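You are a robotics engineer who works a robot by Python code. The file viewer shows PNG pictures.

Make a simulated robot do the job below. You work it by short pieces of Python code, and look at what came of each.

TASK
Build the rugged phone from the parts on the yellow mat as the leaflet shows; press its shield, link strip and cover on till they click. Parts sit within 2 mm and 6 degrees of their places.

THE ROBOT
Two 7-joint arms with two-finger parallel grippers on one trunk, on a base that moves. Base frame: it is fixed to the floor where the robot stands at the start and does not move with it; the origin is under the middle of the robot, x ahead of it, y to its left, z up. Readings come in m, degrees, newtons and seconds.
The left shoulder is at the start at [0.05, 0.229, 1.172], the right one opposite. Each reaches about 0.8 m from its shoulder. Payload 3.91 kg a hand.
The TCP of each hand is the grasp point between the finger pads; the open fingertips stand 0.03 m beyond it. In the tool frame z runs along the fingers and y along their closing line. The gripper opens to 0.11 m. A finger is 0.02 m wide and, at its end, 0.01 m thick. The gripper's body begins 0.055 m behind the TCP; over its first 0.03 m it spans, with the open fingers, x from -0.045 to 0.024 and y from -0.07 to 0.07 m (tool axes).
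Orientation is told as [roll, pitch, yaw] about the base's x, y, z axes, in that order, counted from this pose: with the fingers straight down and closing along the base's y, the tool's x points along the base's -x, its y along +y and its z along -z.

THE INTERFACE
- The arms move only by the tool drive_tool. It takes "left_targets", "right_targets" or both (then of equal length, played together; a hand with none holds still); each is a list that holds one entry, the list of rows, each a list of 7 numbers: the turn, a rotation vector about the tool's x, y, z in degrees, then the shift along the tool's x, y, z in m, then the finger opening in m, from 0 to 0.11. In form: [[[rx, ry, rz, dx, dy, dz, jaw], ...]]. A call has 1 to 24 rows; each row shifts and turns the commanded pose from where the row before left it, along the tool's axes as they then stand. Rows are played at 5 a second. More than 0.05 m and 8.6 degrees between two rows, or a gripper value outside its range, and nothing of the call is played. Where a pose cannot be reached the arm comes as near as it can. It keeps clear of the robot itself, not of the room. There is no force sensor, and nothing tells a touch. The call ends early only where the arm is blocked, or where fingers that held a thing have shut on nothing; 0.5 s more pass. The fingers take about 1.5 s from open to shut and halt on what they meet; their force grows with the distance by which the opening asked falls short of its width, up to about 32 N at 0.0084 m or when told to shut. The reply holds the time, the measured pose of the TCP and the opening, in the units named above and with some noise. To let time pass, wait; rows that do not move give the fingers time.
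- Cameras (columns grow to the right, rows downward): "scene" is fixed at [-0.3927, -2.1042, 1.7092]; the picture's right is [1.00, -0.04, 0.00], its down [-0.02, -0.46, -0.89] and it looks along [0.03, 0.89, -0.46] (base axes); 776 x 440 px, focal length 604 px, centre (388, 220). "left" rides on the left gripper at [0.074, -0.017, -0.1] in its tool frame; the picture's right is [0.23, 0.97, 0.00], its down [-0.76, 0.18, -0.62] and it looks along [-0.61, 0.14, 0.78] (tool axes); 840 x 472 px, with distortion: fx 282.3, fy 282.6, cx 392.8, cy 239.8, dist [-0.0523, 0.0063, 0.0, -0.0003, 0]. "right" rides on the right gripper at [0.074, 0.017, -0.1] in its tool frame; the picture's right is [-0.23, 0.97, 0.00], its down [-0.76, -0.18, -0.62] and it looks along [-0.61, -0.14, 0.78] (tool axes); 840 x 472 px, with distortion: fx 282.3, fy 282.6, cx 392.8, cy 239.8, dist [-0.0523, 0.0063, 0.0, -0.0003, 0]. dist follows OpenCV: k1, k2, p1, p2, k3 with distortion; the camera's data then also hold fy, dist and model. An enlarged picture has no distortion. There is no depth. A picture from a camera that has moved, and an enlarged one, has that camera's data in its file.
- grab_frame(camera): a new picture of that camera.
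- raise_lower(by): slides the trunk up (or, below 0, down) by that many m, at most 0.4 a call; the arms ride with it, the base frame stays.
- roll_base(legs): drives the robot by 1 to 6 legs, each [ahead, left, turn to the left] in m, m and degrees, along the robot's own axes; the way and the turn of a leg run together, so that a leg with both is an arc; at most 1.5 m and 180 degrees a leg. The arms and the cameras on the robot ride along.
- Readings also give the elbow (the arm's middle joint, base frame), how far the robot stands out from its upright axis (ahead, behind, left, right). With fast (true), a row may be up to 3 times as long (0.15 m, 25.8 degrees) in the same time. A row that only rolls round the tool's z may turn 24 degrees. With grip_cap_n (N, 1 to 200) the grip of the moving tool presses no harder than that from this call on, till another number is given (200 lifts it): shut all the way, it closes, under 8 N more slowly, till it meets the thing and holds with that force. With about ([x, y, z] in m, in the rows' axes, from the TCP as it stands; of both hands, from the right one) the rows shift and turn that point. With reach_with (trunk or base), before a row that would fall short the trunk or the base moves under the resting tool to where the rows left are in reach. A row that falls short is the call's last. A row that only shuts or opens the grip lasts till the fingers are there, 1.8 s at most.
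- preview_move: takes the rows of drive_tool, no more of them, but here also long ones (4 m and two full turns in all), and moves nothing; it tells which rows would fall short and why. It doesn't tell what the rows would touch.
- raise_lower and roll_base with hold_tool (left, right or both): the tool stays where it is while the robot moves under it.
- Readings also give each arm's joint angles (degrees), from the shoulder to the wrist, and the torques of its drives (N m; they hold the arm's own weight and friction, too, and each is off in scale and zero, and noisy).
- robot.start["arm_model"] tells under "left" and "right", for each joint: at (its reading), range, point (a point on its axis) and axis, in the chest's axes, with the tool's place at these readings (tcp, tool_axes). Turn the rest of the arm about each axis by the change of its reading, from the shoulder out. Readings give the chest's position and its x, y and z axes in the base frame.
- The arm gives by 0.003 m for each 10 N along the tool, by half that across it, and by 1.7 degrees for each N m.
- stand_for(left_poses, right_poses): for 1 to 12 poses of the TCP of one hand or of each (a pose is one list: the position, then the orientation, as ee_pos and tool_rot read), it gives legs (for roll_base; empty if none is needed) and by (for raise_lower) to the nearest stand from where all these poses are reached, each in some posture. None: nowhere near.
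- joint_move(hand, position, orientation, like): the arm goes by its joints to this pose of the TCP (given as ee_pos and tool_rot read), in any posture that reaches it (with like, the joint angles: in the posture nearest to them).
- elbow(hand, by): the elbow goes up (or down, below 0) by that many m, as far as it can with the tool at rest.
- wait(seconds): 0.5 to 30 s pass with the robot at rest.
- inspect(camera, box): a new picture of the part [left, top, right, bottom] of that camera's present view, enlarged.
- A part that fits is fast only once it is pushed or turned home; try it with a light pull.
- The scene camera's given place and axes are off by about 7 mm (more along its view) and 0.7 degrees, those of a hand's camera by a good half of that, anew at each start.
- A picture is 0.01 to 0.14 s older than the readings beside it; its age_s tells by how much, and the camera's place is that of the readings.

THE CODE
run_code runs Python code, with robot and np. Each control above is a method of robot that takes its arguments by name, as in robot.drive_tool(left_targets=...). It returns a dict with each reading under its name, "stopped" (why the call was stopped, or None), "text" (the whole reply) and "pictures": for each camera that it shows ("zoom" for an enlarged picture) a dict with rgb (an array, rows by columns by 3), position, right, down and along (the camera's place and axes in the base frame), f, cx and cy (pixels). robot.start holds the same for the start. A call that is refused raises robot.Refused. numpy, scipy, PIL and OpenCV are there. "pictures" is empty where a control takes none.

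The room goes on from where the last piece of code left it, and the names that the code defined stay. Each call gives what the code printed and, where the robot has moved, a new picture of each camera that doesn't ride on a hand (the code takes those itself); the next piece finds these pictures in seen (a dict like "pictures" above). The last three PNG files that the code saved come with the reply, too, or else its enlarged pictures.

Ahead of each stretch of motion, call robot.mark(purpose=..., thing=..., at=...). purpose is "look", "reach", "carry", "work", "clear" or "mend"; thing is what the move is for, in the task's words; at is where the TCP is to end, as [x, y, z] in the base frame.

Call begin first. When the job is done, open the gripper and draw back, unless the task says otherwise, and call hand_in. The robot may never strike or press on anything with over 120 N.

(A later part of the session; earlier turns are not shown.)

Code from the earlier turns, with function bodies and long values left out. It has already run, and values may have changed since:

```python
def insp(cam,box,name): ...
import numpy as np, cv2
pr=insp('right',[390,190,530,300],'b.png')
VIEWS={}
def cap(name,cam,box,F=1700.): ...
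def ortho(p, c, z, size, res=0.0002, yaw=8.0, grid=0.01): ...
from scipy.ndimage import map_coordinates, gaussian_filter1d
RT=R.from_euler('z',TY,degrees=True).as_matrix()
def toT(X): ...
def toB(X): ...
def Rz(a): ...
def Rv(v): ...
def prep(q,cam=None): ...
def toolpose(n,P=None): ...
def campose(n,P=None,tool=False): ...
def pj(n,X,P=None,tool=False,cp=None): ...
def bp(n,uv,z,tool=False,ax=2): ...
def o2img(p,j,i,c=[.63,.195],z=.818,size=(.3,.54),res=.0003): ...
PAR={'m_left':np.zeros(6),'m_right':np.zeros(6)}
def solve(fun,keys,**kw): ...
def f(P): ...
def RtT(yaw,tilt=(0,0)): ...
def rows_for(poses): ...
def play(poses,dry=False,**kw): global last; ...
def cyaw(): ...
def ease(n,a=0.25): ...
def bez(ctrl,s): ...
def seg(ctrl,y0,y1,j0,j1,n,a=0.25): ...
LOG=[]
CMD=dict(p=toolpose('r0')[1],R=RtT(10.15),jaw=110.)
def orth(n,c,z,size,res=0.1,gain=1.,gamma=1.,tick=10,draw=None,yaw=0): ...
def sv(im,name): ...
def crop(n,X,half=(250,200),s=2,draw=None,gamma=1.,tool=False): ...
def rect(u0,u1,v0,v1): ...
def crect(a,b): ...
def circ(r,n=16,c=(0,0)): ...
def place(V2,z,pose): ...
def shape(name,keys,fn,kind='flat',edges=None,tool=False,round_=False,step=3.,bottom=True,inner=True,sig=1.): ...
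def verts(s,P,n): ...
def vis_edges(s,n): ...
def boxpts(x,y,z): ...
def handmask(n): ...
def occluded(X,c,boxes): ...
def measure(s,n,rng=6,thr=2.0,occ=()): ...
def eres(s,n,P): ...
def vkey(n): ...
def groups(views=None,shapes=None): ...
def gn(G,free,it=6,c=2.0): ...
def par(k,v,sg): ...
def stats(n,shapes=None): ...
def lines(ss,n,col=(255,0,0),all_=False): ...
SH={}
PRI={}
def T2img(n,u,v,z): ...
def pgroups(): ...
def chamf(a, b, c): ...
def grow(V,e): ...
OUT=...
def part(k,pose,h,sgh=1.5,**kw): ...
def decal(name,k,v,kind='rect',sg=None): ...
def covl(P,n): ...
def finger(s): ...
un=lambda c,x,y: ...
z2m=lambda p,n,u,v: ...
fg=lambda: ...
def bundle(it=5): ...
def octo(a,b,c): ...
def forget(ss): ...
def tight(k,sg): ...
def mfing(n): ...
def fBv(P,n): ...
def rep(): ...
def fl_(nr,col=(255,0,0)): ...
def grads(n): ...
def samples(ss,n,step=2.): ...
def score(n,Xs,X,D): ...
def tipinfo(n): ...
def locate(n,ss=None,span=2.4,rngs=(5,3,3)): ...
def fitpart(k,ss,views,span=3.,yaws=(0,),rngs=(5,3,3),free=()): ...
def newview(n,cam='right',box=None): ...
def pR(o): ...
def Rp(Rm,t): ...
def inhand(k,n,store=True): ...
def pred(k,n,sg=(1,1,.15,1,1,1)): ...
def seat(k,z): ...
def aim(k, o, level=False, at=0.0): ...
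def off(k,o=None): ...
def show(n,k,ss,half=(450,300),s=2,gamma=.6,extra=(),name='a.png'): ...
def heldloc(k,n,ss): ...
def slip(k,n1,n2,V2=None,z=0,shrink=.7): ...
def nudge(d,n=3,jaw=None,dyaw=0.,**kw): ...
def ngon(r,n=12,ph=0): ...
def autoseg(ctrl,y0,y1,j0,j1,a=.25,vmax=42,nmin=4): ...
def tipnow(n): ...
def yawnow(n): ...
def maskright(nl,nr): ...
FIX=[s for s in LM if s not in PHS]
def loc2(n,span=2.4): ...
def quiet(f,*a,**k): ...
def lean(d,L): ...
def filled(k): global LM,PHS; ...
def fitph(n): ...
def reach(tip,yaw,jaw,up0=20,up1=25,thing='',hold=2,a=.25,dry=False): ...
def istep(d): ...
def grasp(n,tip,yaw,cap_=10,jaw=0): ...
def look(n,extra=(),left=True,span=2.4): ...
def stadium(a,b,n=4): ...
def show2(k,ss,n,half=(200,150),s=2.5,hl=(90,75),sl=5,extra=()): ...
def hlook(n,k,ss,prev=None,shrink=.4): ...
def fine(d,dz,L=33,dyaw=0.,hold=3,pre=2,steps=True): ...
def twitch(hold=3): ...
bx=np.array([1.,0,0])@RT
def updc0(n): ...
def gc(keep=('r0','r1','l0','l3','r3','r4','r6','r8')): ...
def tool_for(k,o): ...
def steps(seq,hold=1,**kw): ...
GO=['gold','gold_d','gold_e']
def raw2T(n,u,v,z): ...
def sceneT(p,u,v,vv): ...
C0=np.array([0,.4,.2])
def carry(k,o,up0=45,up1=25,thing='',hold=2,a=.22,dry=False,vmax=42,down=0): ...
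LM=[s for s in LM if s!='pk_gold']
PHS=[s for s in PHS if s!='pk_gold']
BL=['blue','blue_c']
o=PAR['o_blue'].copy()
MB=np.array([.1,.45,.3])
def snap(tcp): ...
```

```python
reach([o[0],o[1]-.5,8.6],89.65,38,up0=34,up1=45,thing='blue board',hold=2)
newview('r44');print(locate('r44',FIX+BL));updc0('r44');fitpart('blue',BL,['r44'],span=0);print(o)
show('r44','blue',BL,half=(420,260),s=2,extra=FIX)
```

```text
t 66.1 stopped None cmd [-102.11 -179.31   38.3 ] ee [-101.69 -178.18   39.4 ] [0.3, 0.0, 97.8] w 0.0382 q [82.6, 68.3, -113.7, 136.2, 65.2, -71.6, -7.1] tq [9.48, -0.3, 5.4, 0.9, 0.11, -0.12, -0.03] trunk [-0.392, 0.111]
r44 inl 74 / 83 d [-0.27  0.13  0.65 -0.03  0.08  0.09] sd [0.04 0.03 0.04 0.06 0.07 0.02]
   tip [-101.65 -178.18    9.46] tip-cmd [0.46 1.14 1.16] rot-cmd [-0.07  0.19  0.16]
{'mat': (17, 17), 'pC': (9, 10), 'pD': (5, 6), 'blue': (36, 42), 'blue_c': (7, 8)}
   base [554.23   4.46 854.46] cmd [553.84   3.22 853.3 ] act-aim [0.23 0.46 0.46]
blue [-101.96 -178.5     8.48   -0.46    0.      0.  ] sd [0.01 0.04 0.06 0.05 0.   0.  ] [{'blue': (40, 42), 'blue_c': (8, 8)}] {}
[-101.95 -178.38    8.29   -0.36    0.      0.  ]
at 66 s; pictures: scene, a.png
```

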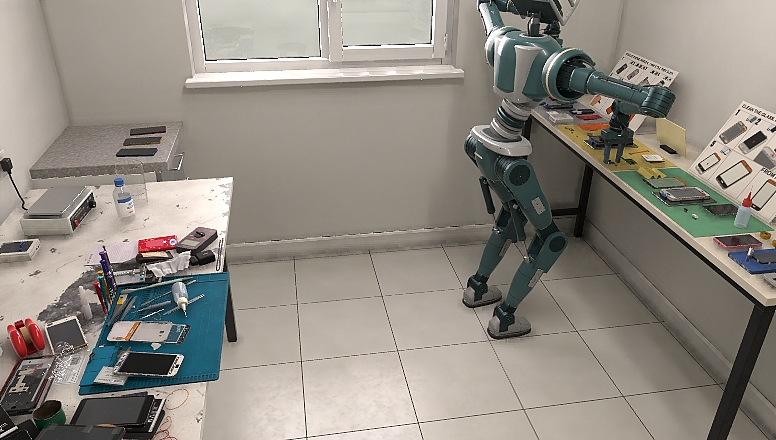

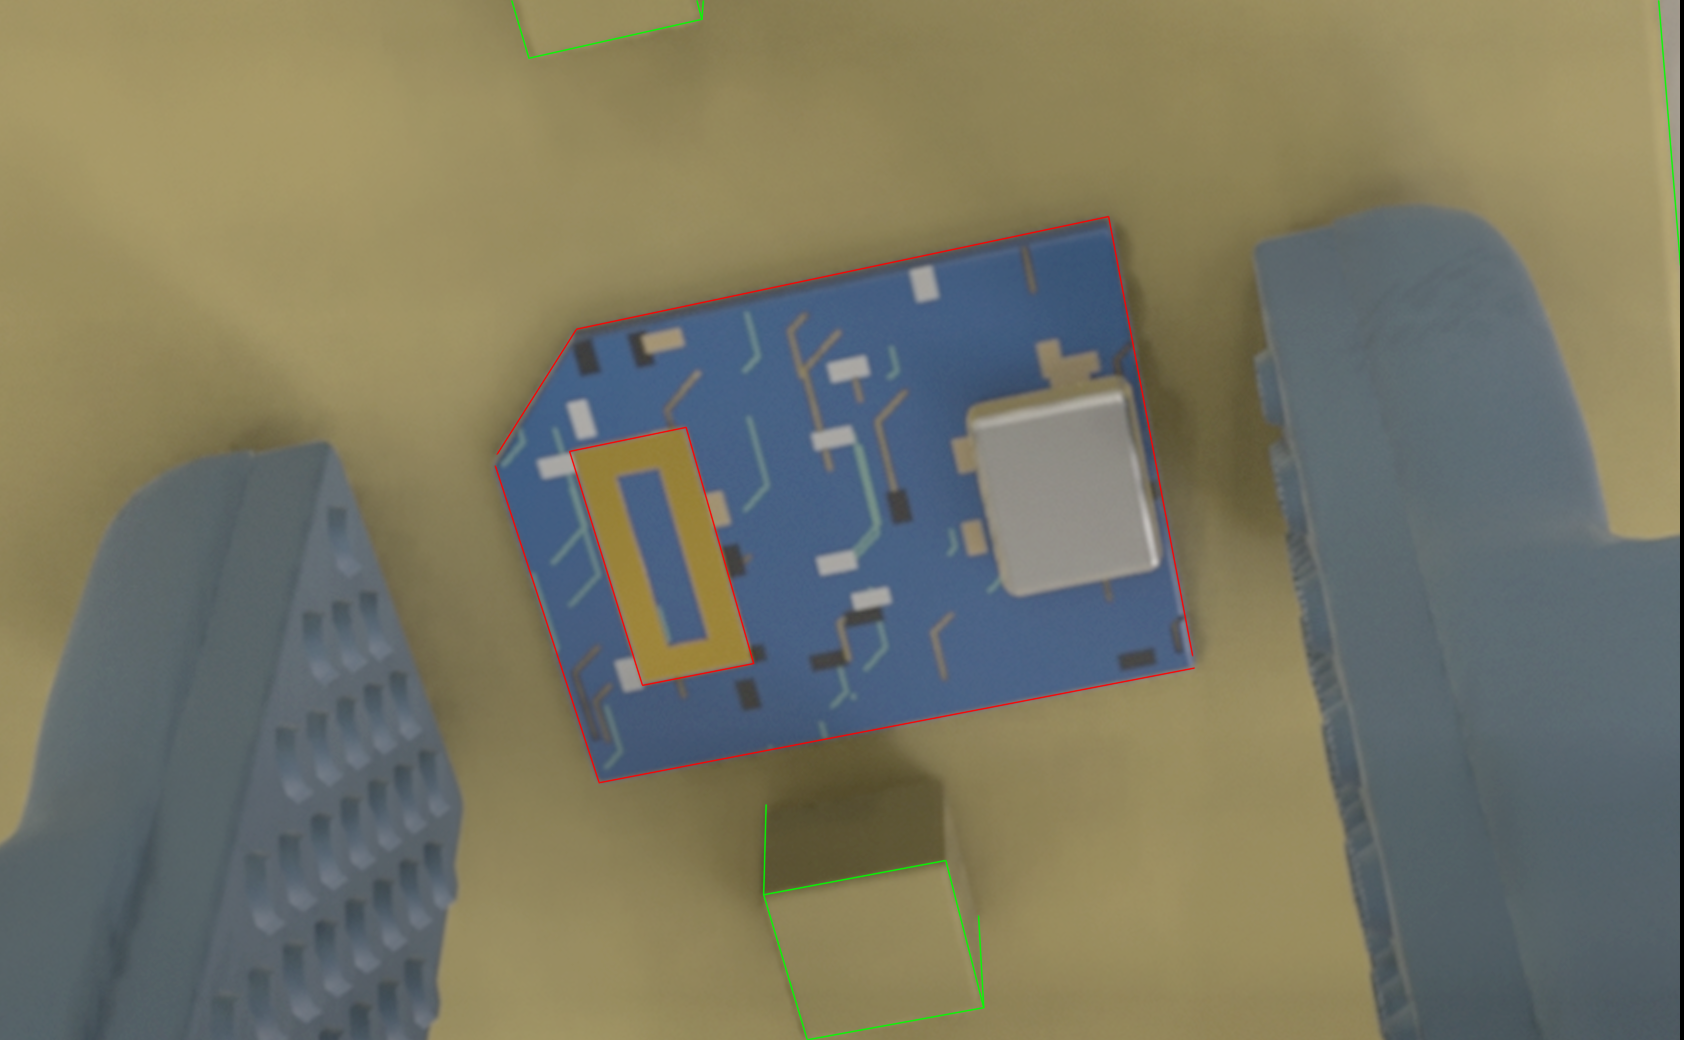

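```python
PAR['o_blue']=o.copy();p=CMD['p']+[0,0,-2.35];R_=CMD['R']
play([(p+[0,0,1.1],R_,33),(p,R_,33),(p,R_,33)])
newview('r45');locate('r45',FIX+BL);updc0('r45')
show('r45','blue',BL,half=(420,260),s=1.5)
```

```text
t 67.0 stopped None cmd [-102.11 -179.31   35.95] ee [-103.41 -178.95   36.1 ] [0.0, -0.1, 97.9] w 0.0328 q [82.2, 68.4, -113.9, 136.2, 64.6, -71.3, -7.0] tq [8.36, 1.32, 4.67, 1.16, 0.1, -0.29, 0.01] trunk [-0.392, 0.111]
r45 inl 72 / 83 d [ 0.68  0.59  0.92 -0.    0.05  0.07] sd [0.04 0.03 0.04 0.06 0.07 0.02]
   tip [-102.35 -178.51    7.46] tip-cmd [-0.24  0.8   1.51] rot-cmd [-0.06  0.19  0.21]
   base [553.58   4.03 852.46] cmd [553.84   3.22 850.95] act-aim [-0.42  0.03  1.46]
at 67 s; pictures: scene, a.png
```

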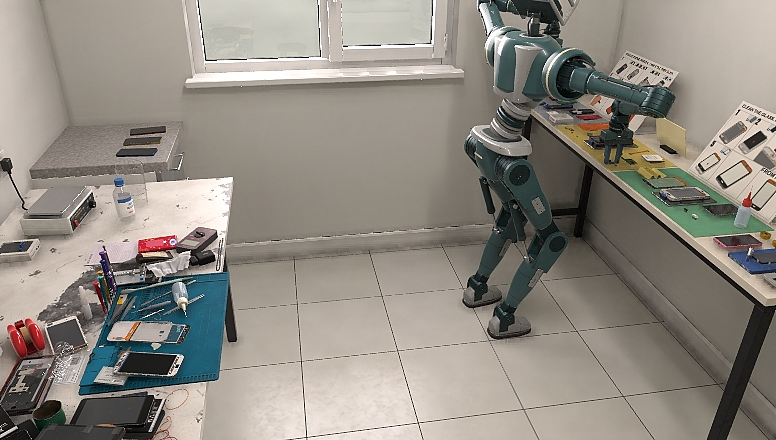

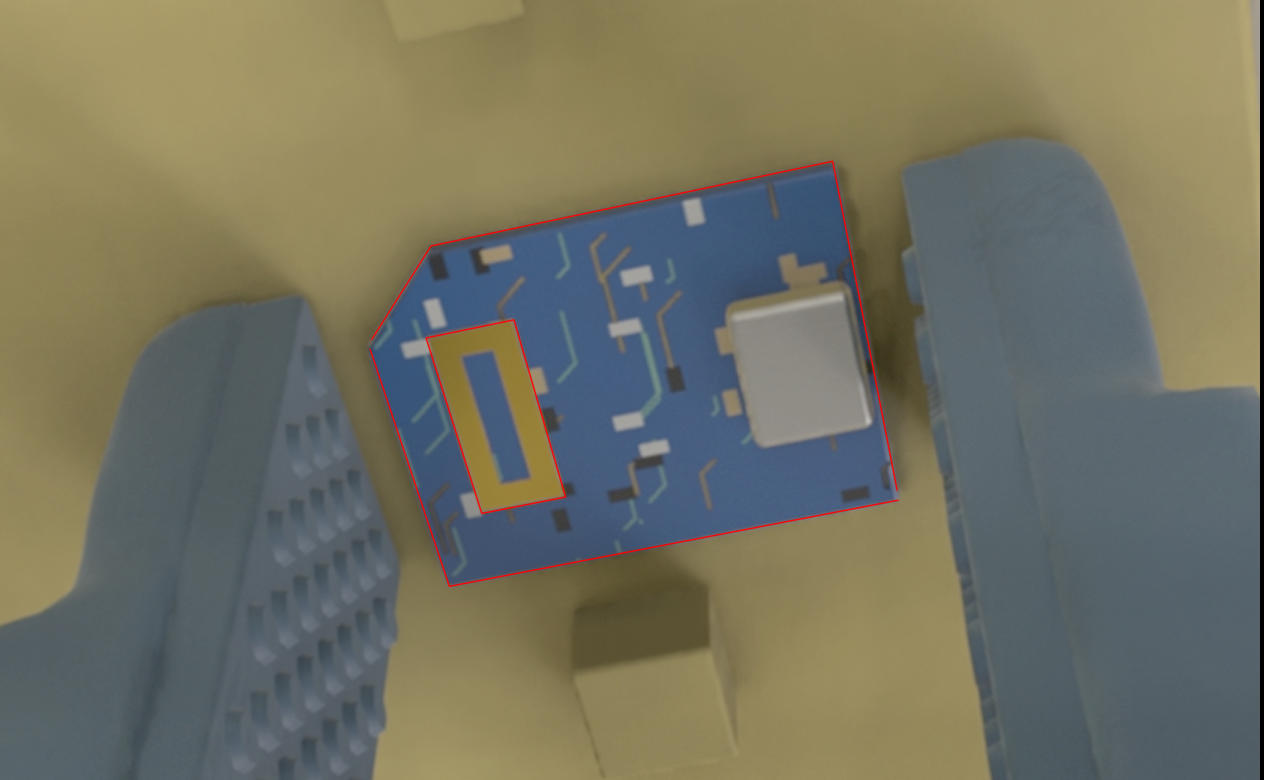

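```python
play([(CMD['p'],CMD['R'],0)],grip_cap_n=10)
newview('r46');locate('r46',FIX);updc0('r46');par('o_blue',o+[0,0,.5,0,0,0],[2,2,2,3,4,4]);fitpart('blue',BL,['r46'],span=1.5,rngs=(8,5,3,3));inhand('blue','r46')
show('r46','blue',BL,half=(420,260),s=2)
```

```text
t 67.7 stopped None cmd [-102.11 -179.31   35.95] ee [-103.55 -179.23   36.1 ] [0.0, -0.1, 97.9] w 0.0277 q [82.2, 68.4, -113.9, 136.2, 64.6, -71.3, -7.0] tq [8.73, 0.45, 5.28, 1.16, 0.07, -0.04, 0.01] trunk [-0.392, 0.111]
r46 inl 31 / 34 d [ 0.72  0.66  0.86 -0.05  0.06  0.06] sd [0.04 0.04 0.06 0.07 0.08 0.02]
   tip [-102.44 -178.76    7.4 ] tip-cmd [-0.33  0.55  1.45] rot-cmd [-0.11  0.19  0.19]
   base [553.53   3.8  852.4 ] cmd [553.84   3.22 850.95] act-aim [-0.47 -0.2   1.4 ]
blue [-101.94 -177.1     6.17    0.08    2.76    0.32] sd [0.03 0.1  0.19 0.21 0.21 0.4 ] [{'blue': (27, 29), 'blue_c': (8, 8)}] {}
   in hand [ -1.67  -0.5    1.23 -89.76   0.14  -2.87]
at 68 s; pictures: scene, a.png
```

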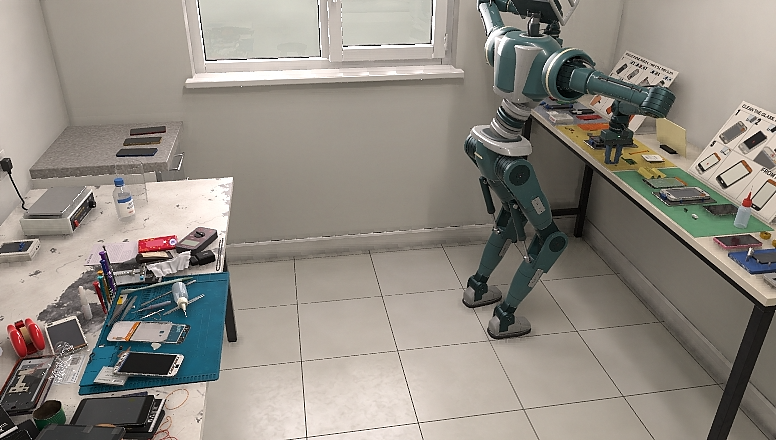

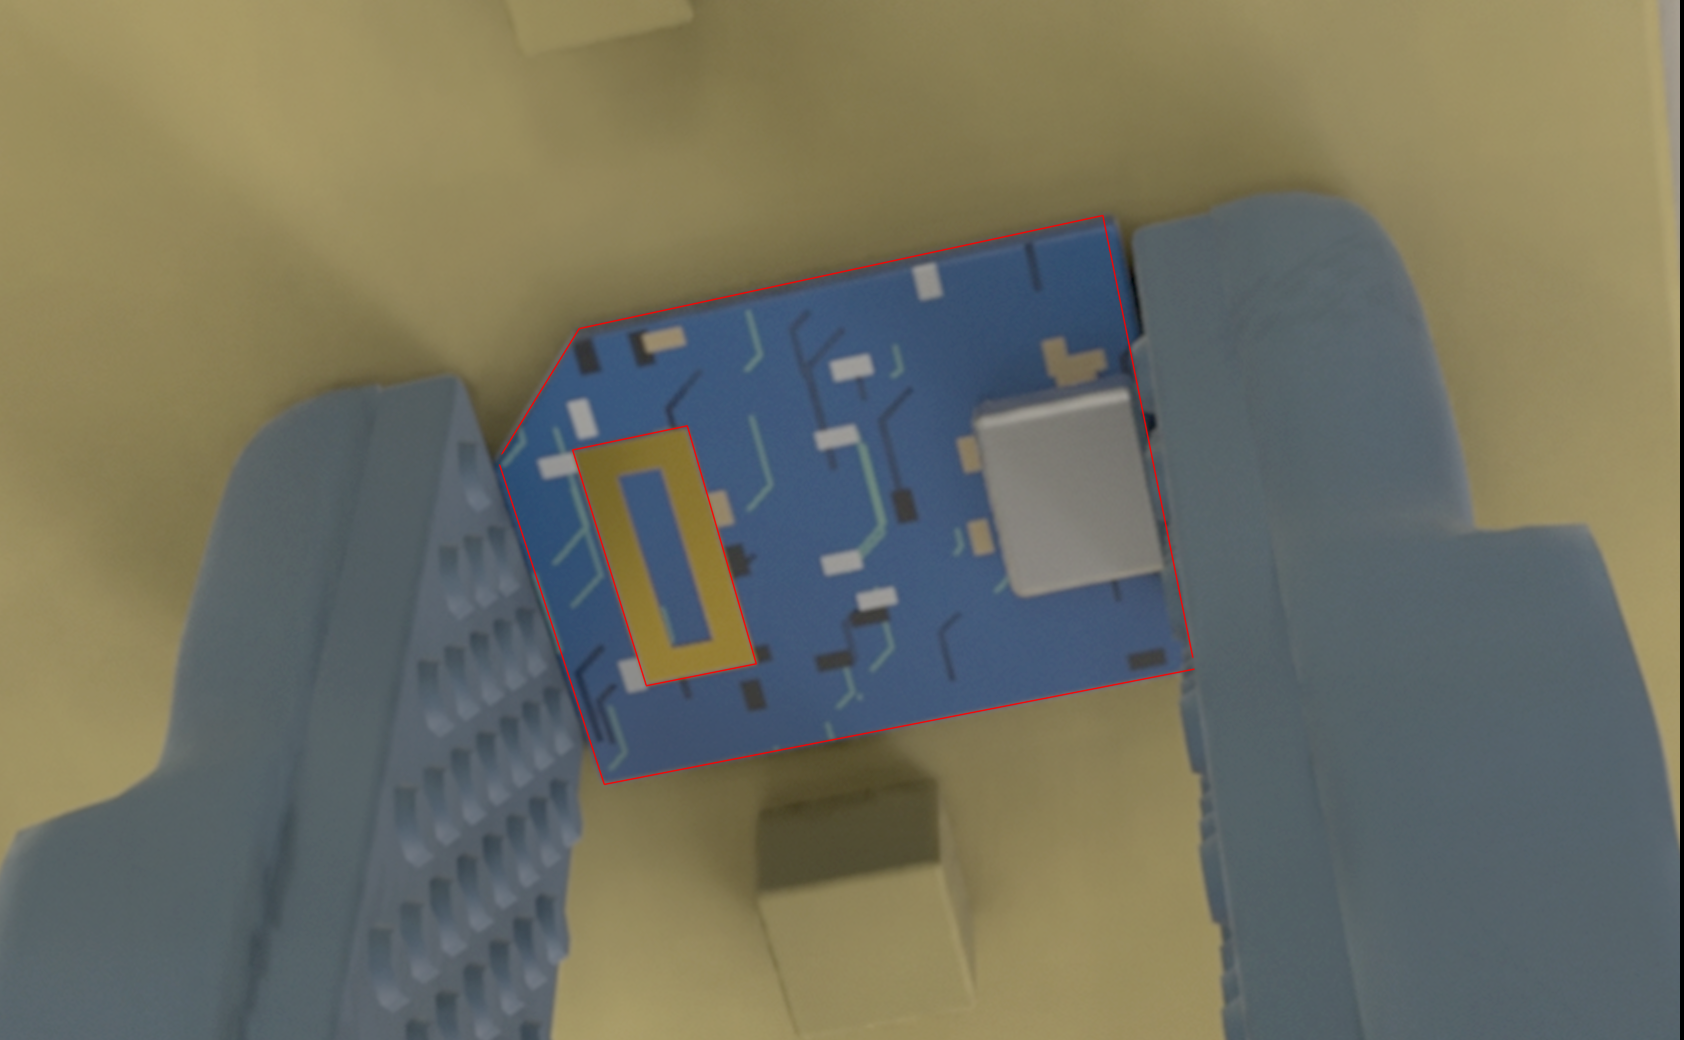

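```python
open('tex.py','w').write('''
def patch(n,o,G):
    uv=pj(n,G@pR(o).T+o[:3]).astype(np.float32);q=VIEWS[n]
    if 'mask' not in q:q['mask']=handmask(n)
    x0,y0=np.maximum(np.floor(uv.reshape(-1,2).min(0)).astype(int)-3,0);x1,y1=np.ceil(uv.reshape(-1,2).max(0)).astype(int)+3
    sub=np.log(q['rgb'][y0:y1,x0:x1].astype(np.float32)+12)
    g=np.stack([map_coordinates(sub[...,c],[uv[...,1]-y0,uv[...,0]-x0],order=1,mode='nearest') for c in range(3)],-1)
    return g,cv2.remap(q['mask'],uv[...,0],uv[...,1],cv2.INTER_NEAREST,borderValue=1)==0
def bandp(g,s): return cv2.GaussianBlur(g,(0,0),s)-cv2.GaussianBlur(g,(0,0),s*3)
def maketex(k,n,o,polys,holes=(),z=0.,res=.1):
    A=np.vstack(polys);lo=A.min(0)-1;hi=A.max(0)+1;ii,jj=np.mgrid[lo[0]:hi[0]:res,lo[1]:hi[1]:res];G=np.stack([ii,jj,ii*0+z],-1);m=np.zeros(ii.shape,np.uint8)
    for V in polys: cv2.fillPoly(m,[np.int32(((V-lo)/res)[:,::-1])],1)
    for V in holes: cv2.fillPoly(m,[np.int32(((V-lo)/res)[:,::-1])],0)
    g,ok=patch(n,o,G);TEX[k]=(G,g,(m>0)&(cv2.erode(ok.astype(np.uint8),np.ones((13,13)))>0))
def texfit(k,views,sig=(4,2,1.2)):
    G,g0,m0=TEX[k];o=PAR['o_'+k].copy();mu,sg=PRI['o_'+k]
    for s in sig:
        for it in range(5):
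            A=np.diag(1/sg**2);b=-(o-mu)/sg**2;ccs=[]
            for n in views:
                s_=s if n[0]=='r' else max(s,2.5)
                g,ok=patch(n,o,G);m=m0&(cv2.erode(ok.astype(np.uint8),np.ones((13,13)))>0)
                if m.sum()<200: continue
                t=bandp(g0,s_)[m];f=bandp(g,s_)[m];a=(t*f).sum(0)/(t*t).sum(0);r=(f-a*t).ravel();J=[]
                for i in range(6):
                    d=np.zeros(6);d[i]=.02;J.append((bandp(patch(n,o+d,G)[0],s_)[m]-bandp(patch(n,o-d,G)[0],s_)[m]).ravel()/.04)
                J=np.array(J).T;sc_=r.std();w=1/(1+(r/(2*sc_))**2)/sc_**2/(40*s_*s_)
                A=A+J.T@(J*w[:,None]);b=b-J.T@(w*r);ccs.append(round(float(np.corrcoef(t.ravel(),f.ravel())[0,1]),2))
            dx=np.linalg.solve(A,b);o+=dx
            if np.abs(dx).max()<.005:break
    PAR['o_'+k]=o;print(k,'tex',o,'sd',np.sqrt(np.diag(np.linalg.inv(A))),'cc',ccs)
''')
TEX={};exec(open('tex.py').read())
PAR['o_blue']=o.copy();PRI['o_blue']=(o.copy(),np.array([.1,.1,.05,.1,1e-4,1e-4]));fitpart('blue',BL,['r45','r44'],span=0);ob=PAR['o_blue'].copy()
maketex('blue','r45',ob,[grow(OUT['blue'],-.7)],holes=[rect(-15,-5,-6,7.5)],z=.15)
par('o_blue',ob,[2,2,2,3,4,4]);texfit('blue',['r44'])
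par('o_blue',ob+[-.5,0,.5,0,0,0],[2,2,2,3,4,4]);texfit('blue',['r46']);inhand('blue','r46')
show('r46','blue',BL,half=(420,260),s=2)
```

```text
blue [-101.95 -178.42    8.34   -0.43    0.      0.  ] sd [0.01 0.02 0.03 0.03 0.   0.  ] [{'blue': (38, 42), 'blue_c': (8, 8)}, {'blue': (38, 42), 'blue_c': (8, 8)}] {}
blue tex [-101.93 -178.4     8.31   -0.45    0.03   -0.08] sd [0.   0.01 0.01 0.01 0.02 0.02] cc [1.0]
blue tex [-102.47 -178.57    8.87    0.02    0.29    0.37] sd [0.01 0.03 0.05 0.02 0.06 0.07] cc [0.92]
   in hand [ -0.19   0.03  -1.47 -89.82   0.18  -0.41]
at 68 s; pictures: a.png
```

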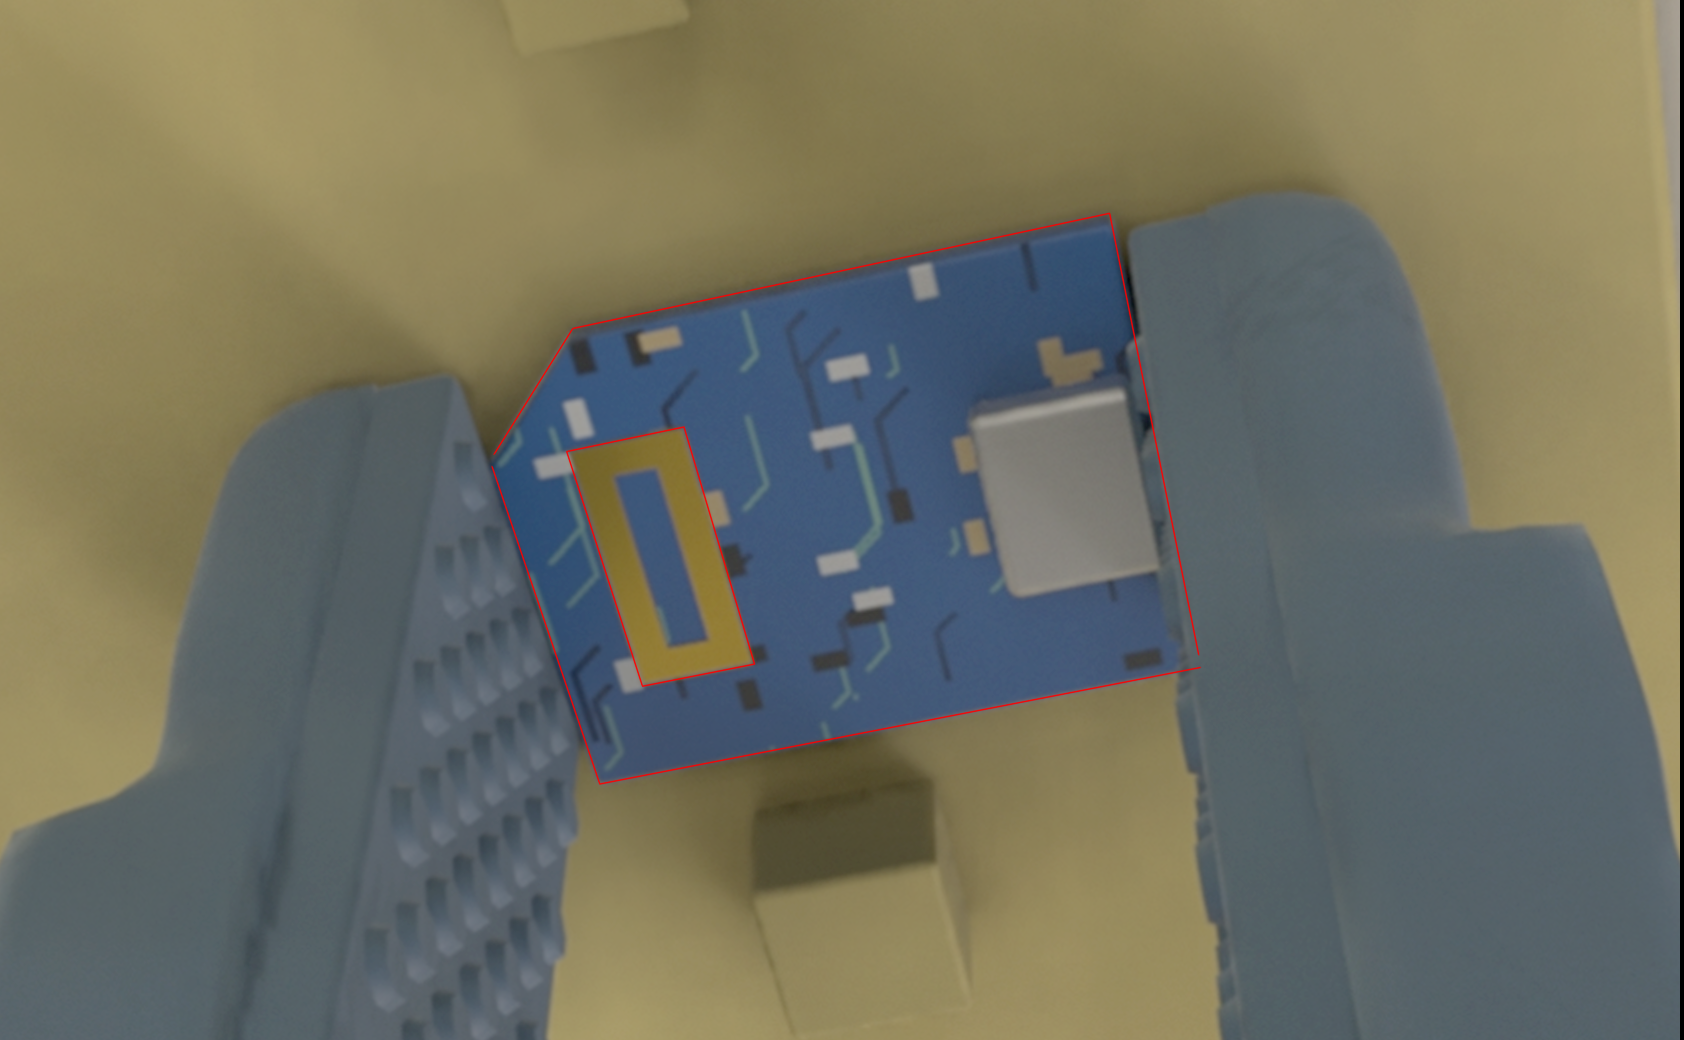

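```python
forget(BL)
carry('blue',seat('blue',1.47+3.5),up0=55,up1=16,thing='blue board',hold=4,vmax=38,down=2)
hlook('r47','blue',BL);PRI['o_blue'][1][:]=[1,1,1,2,2,2];texfit('blue',['r47']);inhand('blue','r47',False);off('blue')
show('r47','blue',BL,half=(350,230),s=2,extra=['pk_blue'])
```

```text
want [560.75 202.28 880.7 ] 89.22132962715504
t 71.6 stopped None cmd [-67.72  16.41  65.4 ] ee [-67.48  17.06  64.9 ] [0.1, 0.0, 97.4] w 0.0274 q [84.8, 27.1, -104.3, 116.0, 78.3, -77.2, 11.6] tq [14.69, -0.39, 7.42, 0.24, 0.05, -0.02, 0.0] trunk [-0.392, 0.111]
   ph [-5.94  8.51 32.2  -0.48]
r47 inl 310 / 342 d [-0.01 -0.22  0.7   0.05  0.1   0.02] sd [0.01 0.01 0.02 0.01 0.01 0.  ]
   tip [-67.41  16.88  36.25] tip-cmd [0.31 0.47 0.84] rot-cmd [0.05 0.15 0.14]
   base [560.98 202.31 881.25] cmd [560.65 201.83 880.4 ] act-aim [-0.02  0.31  0.25]
   bottom centre - seat [0.44 0.01 4.47] top [ 0.45 -0.    5.51] yaw 0.02 tilt [0.46 0.32]
blue tex [-67.43  17.07  37.69  -0.45   0.47   0.35] sd [0.01 0.03 0.05 0.02 0.06 0.07] cc [0.92]
   in hand [ -0.2    0.03  -1.44 -89.81   0.2   -0.41]
   bottom centre - seat [0.45 0.02 4.44] top [0.46 0.01 5.48] yaw 0.03 tilt [0.47 0.35]
at 72 s; pictures: scene, a.png
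```

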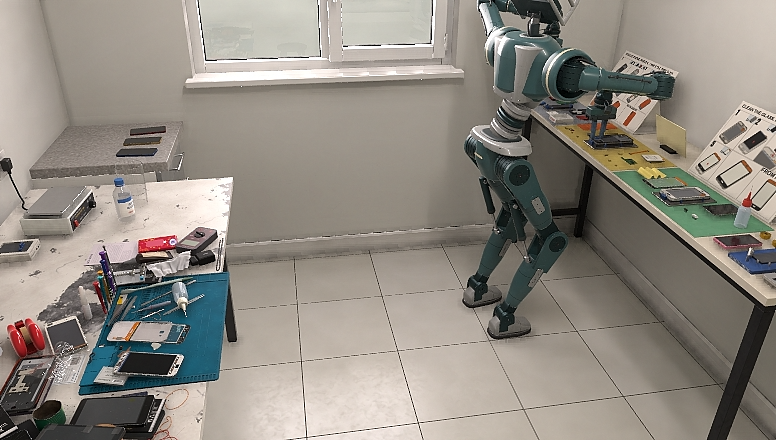

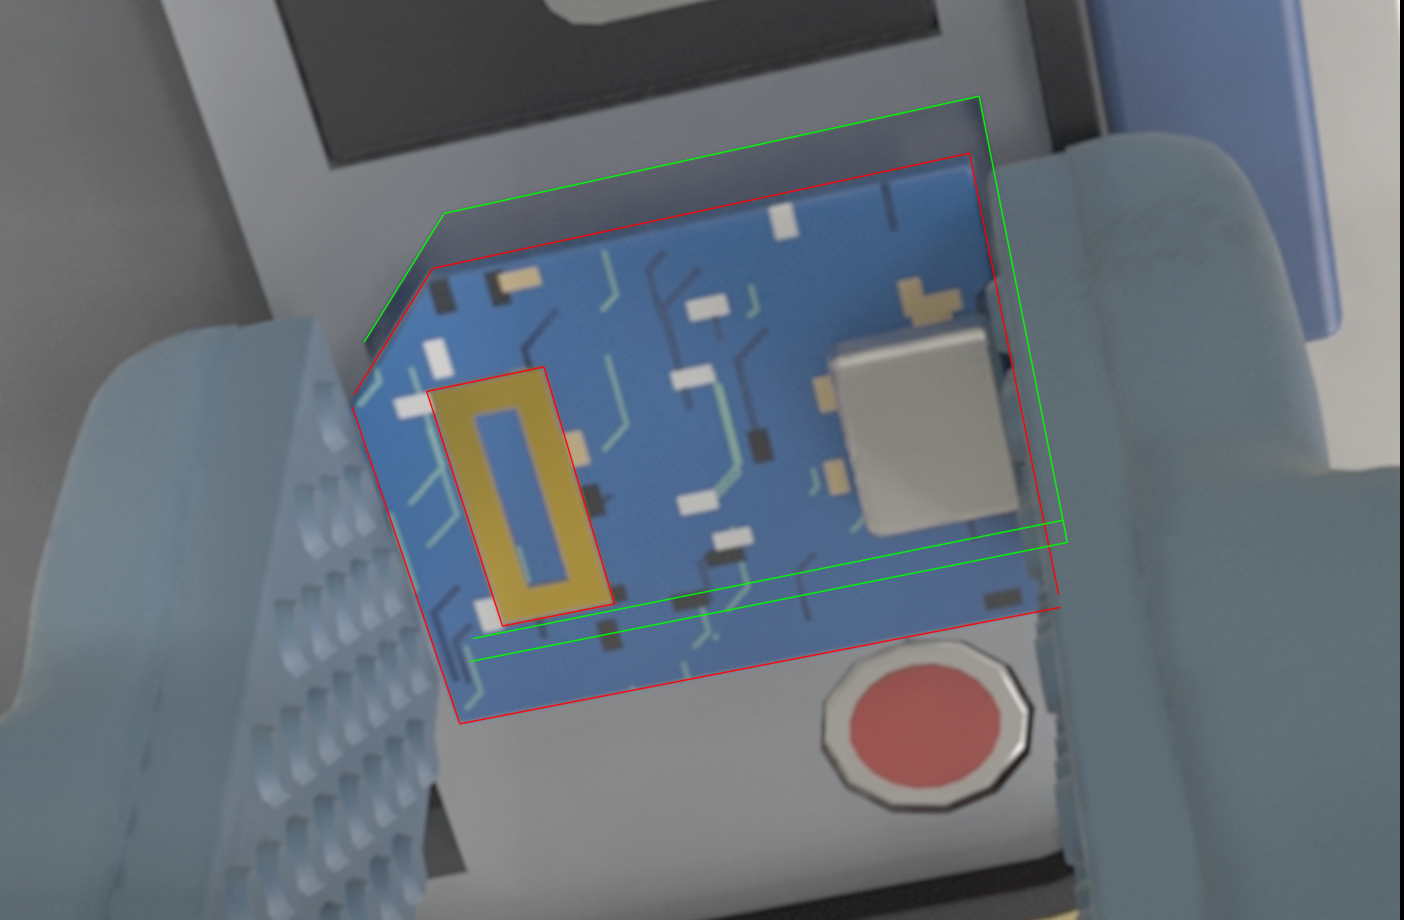

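```python
def recentre(n,step=(0,0,0)):
    return toolpose(n)[1]+(np.array(step,float)-MB)@RT
def blean(rx,ry): return RT.T@Rv([rx,ry,0])@RT
p=recentre('r47',(0,0,-1));print(p-CMD['p'])
play([(p,blean(0,1.0)@CMD['R'],0)]*5)
hlook('r48','blue',BL);show('r48','blue',BL,half=(350,230),s=1.5,extra=['pk_blue'])
```

```text
[ 0.23  0.01 -0.46]
t 72.7 stopped None cmd [-67.49  16.42  64.95] ee [-66.99  16.99  64.9 ] [0.8, -0.1, 97.4] w 0.0274 q [84.6, 27.3, -104.0, 115.6, 79.1, -77.1, 10.8] tq [14.49, -0.51, 7.36, 0.21, 0.05, -0.02, 0.01] trunk [-0.392, 0.111]
   ph [-5.96  8.52 32.2  -0.47]
r48 inl 307 / 337 d [0.1  0.62 0.16 0.09 0.1  0.02] sd [0.01 0.01 0.02 0.01 0.01 0.  ]
   tip [-67.39  16.88  36.26] tip-cmd [0.62 0.39 1.31] rot-cmd [ 0.05 -0.08  0.15]
   base [561.4  202.3  881.25] cmd [560.88 201.86 879.95] act-aim [0.4  0.3  1.25]
   bottom centre - seat [0.5  0.01 4.48] top [ 0.52 -0.    5.52] yaw 0.01 tilt [0.6  1.08]
at 73 s; pictures: scene, a.png
```

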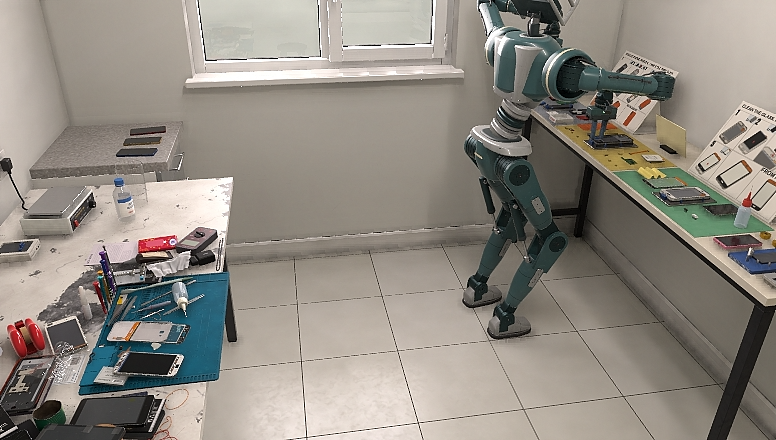

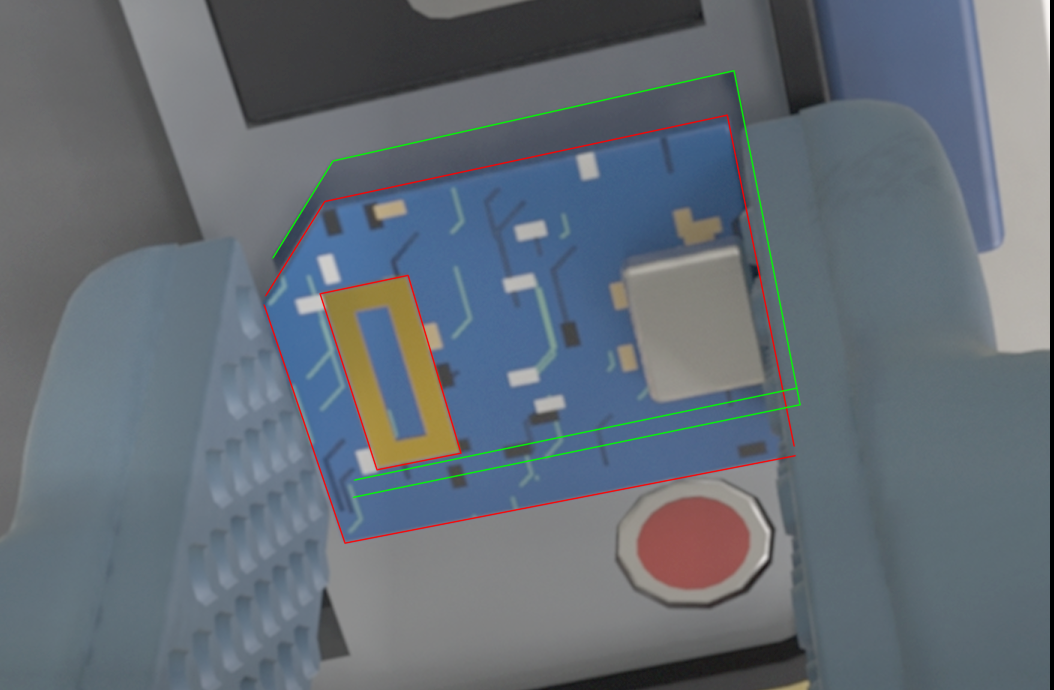

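```python
p0=CMD['p']+[0,0,-.8];p=p0-.34*bx;R_=CMD['R']
play([(p0,R_,0)]+[(p-1.4*bx,R_,0)]*2+[(p,R_,0)]*4)
hlook('r49','blue',BL);show('r49','blue',BL,half=(350,230),s=1.5,extra=['pk_blue'])
```

```text
t 74.2 stopped None cmd [-67.83  16.46  64.15] ee [-67.88  17.11  65.6 ] [0.8, -0.1, 97.4] w 0.0274 q [84.5, 27.3, -104.0, 115.7, 79.0, -77.1, 11.0] tq [14.33, -0.32, 7.4, 0.28, 0.04, 0.0, 0.01] trunk [-0.392, 0.111]
   ph [-5.97  8.53 32.2  -0.47]
r49 inl 309 / 337 d [-0.31 -0.15  0.5  -0.01  0.11 -0.01] sd [0.01 0.01 0.02 0.01 0.01 0.  ]
   tip [-68.35  16.97  35.66] tip-cmd [-0.    0.44  1.51] rot-cmd [ 0.05 -0.09  0.15]
   base [560.43 202.26 880.66] cmd [560.54 201.86 879.15] act-aim [-0.57  0.26  1.66]
   bottom centre - seat [-0.46  0.1   3.89] top [-0.44  0.09  4.93] yaw 0.01 tilt [0.6  1.07]
at 74 s; pictures: scene, a.png
```

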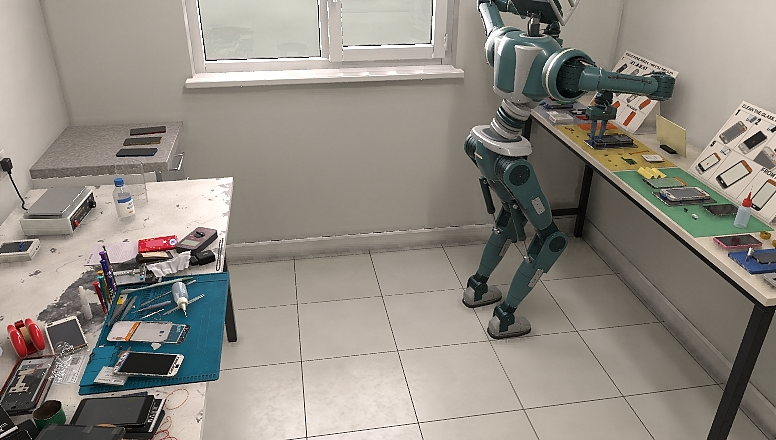

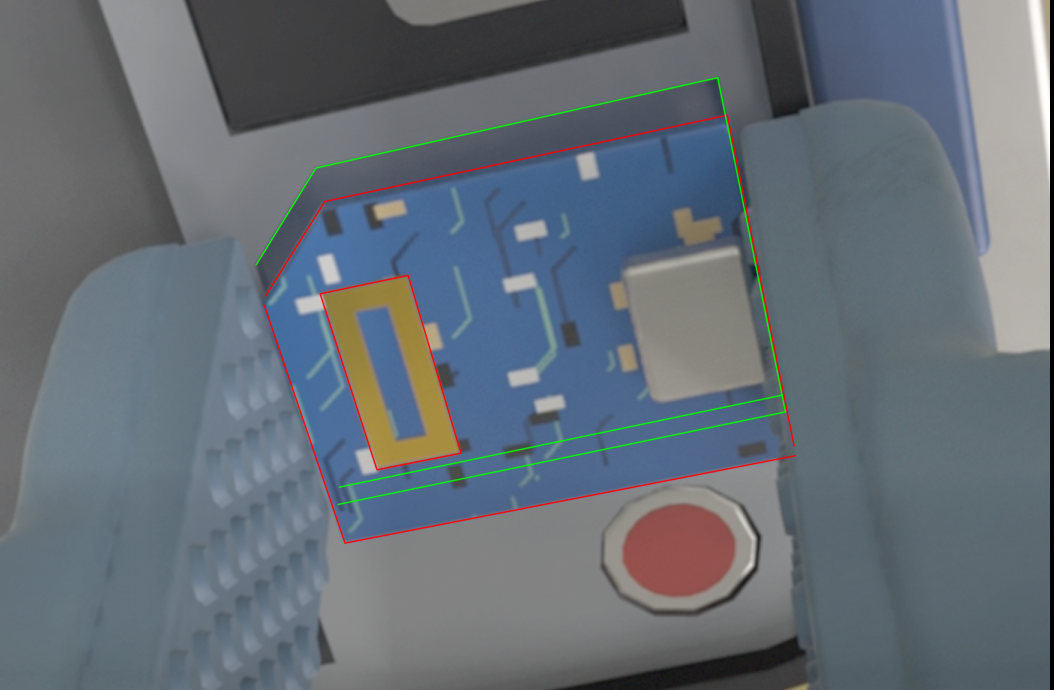

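```python
print(CMD, LM, PHS, FIX)
for c,r in LOG[-8:]: print(r['clock'],c['p'],c['jaw'],toT(r['right_ee_pos']),r['right_joint torques'])
sv([crop('r49',PAR['o_blue'][:3],(450,300),2,gamma=.6,draw=lines(BL,'r49')+lines(['pk_blue'] if 'pk_blue' in SH else [],'r49',(0,255,0)))],'a.png')
print(PAR['o_blue'],PAR['h_blue'],seat('blue',0))
```

```text
{'p': array([-67.83,  16.46,  64.15]), 'R': array([[-0.01, -1.  , -0.02],
       [-1.  ,  0.01,  0.  ],
       [-0.  ,  0.02, -1.  ]]), 'jaw': 0} ['tp_ear', 'pk_blue', 'tp_motor', 'pk_green', 'pk_bat', 'sFL', 'sNL', 'sNR', 'sFR', 'mat', 'bar', 'pS', 'pA', 'pB', 'pC', 'pD', 'rimI', 'rimO', 'covl', 'tp_spk'] ['tp_ear', 'pk_blue', 'tp_motor', 'pk_green', 'pk_bat', 'rimI', 'rimO', 'tp_spk'] ['sFL', 'sNL', 'sNR', 'sFR', 'mat', 'bar', 'pS', 'pA', 'pB', 'pC', 'pD', 'covl']
61.8 [63.09 32.13 63.55] 0 [63.41 33.   63.8 ] [16.53, -1.07, 6.85, -0.38, 0.01, 0.15, -0.01]
62.4 [63.09 32.13 63.55] 19 [64.5  34.26 64.4 ] [15.99, -0.39, 6.84, 0.2, 0.17, 0.0, 0.02]
66.1 [-102.11 -179.31   38.3 ] 38 [-101.69 -178.18   39.4 ] [9.48, -0.3, 5.4, 0.9, 0.11, -0.12, -0.03]
67.0 [-102.11 -179.31   35.95] 33 [-103.41 -178.95   36.1 ] [8.36, 1.32, 4.67, 1.16, 0.1, -0.29, 0.01]
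67.7 [-102.11 -179.31   35.95] 0 [-103.55 -179.23   36.1 ] [8.73, 0.45, 5.28, 1.16, 0.07, -0.04, 0.01]
71.6 [-67.72  16.41  65.4 ] 0 [-67.48  17.06  64.9 ] [14.69, -0.39, 7.42, 0.24, 0.05, -0.02, 0.0]
72.7 [-67.49  16.42  64.95] 0 [-66.99  16.99  64.9 ] [14.49, -0.51, 7.36, 0.21, 0.05, -0.02, 0.01]
74.2 [-67.83  16.46  64.15] 0 [-67.88  17.11  65.6 ] [14.33, -0.32, 7.4, 0.28, 0.04, 0.0, 0.01]
[-68.36  17.15  37.13  -0.45   0.6    1.07] [ 1.04 -0.05] [-67.92  17.06  32.2   -0.47   0.     0.  ]
at 74 s; pictures: a.png
```

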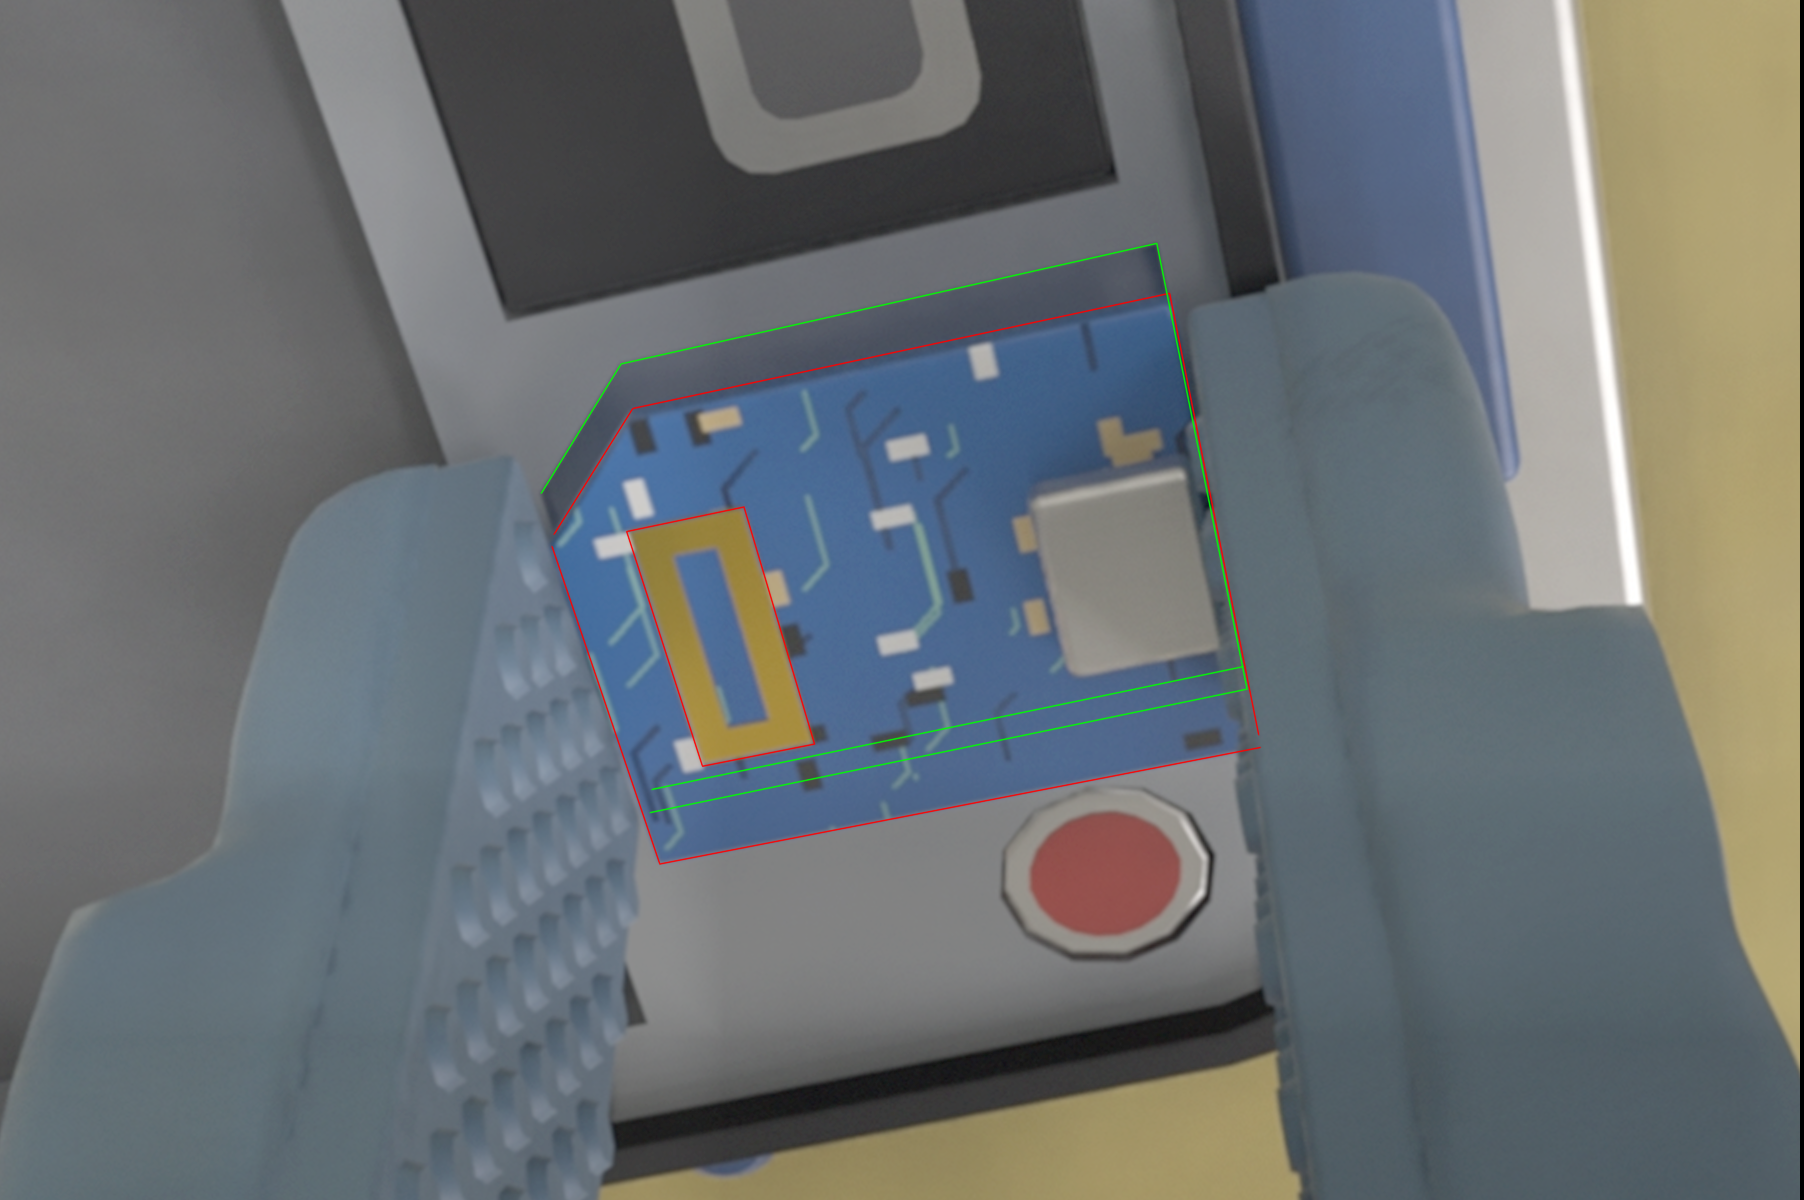

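```python
print(C0,MB)
for n in [k for k in VIEWS if k[0]=='r' and k[1:].isdigit() and int(k[1:])>=34]:
    c=VIEWS[n]['cmd'];a=toB(tipnow(n))*1000;b=toB(c['p']+30*c['R'][:,2])*1000
    print(n,'cmdtip',b,'act',a,'d',a-b,'yaw',round(yawnow(n),1),c['jaw'])
```

```text
[0.  0.4 0.2] [0.1  0.45 0.3 ]
r34 cmdtip [610.  323.1 826.1] act [610.29 323.04 826.63] d [ 0.29 -0.06  0.53] yaw 105.6 0
r35 cmdtip [670.  234.1 852.1] act [670.1  234.87 851.64] d [ 0.1   0.77 -0.46] yaw 90.6 0
r36 cmdtip [670.  234.1 850.1] act [669.9  234.95 850.59] d [-0.1   0.85  0.49] yaw 90.6 0
r37 cmdtip [670.  233.1 850.1] act [669.85 233.9  849.41] d [-0.15  0.8  -0.69] yaw 90.6 0
r38 cmdtip [670.  233.1 849.1] act [669.86 233.84 849.41] d [-0.14  0.74  0.31] yaw 90.6 17
r39 cmdtip [722.  342.6 825.8] act [723.43 343.53 826.22] d [1.43 0.93 0.42] yaw -0.3 23
r40 cmdtip [722.  342.6 825.8] act [723.33 343.58 826.18] d [1.33 0.98 0.38] yaw -0.2 0
r41 cmdtip [688.  235.6 849.8] act [688.37 235.95 850.71] d [0.37 0.35 0.91] yaw -0.2 0
r42 cmdtip [688.   235.6  848.55] act [688.36 236.03 849.74] d [0.36 0.43 1.19] yaw -0.2 0
r43 cmdtip [688.   235.6  848.55] act [689.32 236.36 849.78] d [1.32 0.76 1.23] yaw -0.2 19
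r44 cmdtip [553.84   3.22 823.3 ] act [554.14   4.41 824.46] d [0.3  1.19 1.16] yaw 89.8 38
r45 cmdtip [553.84   3.22 820.95] act [553.49   3.98 822.46] d [-0.35  0.76  1.51] yaw 89.9 33
r46 cmdtip [553.84   3.22 820.95] act [553.43   3.72 822.4 ] d [-0.41  0.5   1.45] yaw 89.8 0
r47 cmdtip [560.65 201.83 850.4 ] act [560.9  202.33 851.25] d [0.25 0.5  0.84] yaw 89.4 0
r48 cmdtip [560.36 201.86 849.95] act [560.92 202.33 851.26] d [0.56 0.47 1.31] yaw 89.4 0
r49 cmdtip [560.02 201.86 849.15] act [559.95 202.29 850.66] d [-0.06  0.43  1.51] yaw 89.4 0
at 74 s; pictures: none, as the robot has not moved
```

```python
robot.mark(purpose='carry',thing='blue board',at=list(toB(CMD['p']-[0,0,2])))
steps([(0,0,-2.0)],hold=2)
hlook('r50','blue',BL,prev='r49');texfit('blue',['r50']);off('blue')
```

```text
t 74.9 stopped None cmd [-67.83  16.46  62.15] ee [-68.09  17.04  63.2 ] [0.9, -0.1, 97.4] w 0.0274 q [84.4, 27.2, -104.1, 115.6, 78.9, -77.0, 10.9] tq [13.57, -1.22, 6.52, 0.0, 0.06, 0.06, -0.02] trunk [-0.392, 0.111]
   ph [-5.96  8.5  32.2  -0.48]
r50 inl 308 / 337 d [-0.19  0.01  0.53 -0.04  0.08  0.05] sd [0.01 0.01 0.02 0.01 0.01 0.  ]
   tip [-68.32  16.88  34.64] tip-cmd [0.03 0.35 2.49] rot-cmd [ 0.04 -0.04  0.13]
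   base [560.5  202.19 879.63] cmd [560.54 201.86 877.15] act-aim [-0.5   0.19  2.63]
   slip (part axes) [-0. -0.] rot 0.0 cc 1.0
   bottom centre - seat [-0.44  0.02  2.86] top [-0.42  0.01  3.9 ] yaw 0.01 tilt [0.58 1.13]
blue tex [-68.32  17.07  36.09  -0.47   0.58   1.15] sd [0.01 0.03 0.05 0.02 0.06 0.07] cc [0.92]
   bottom centre - seat [-0.44  0.02  2.84] top [-0.42  0.01  3.88] yaw 0.01 tilt [0.58 1.15]
at 75 s; pictures: scene, 1666_zoom.png, 1667_zoom.png, 1668_zoom.png
```

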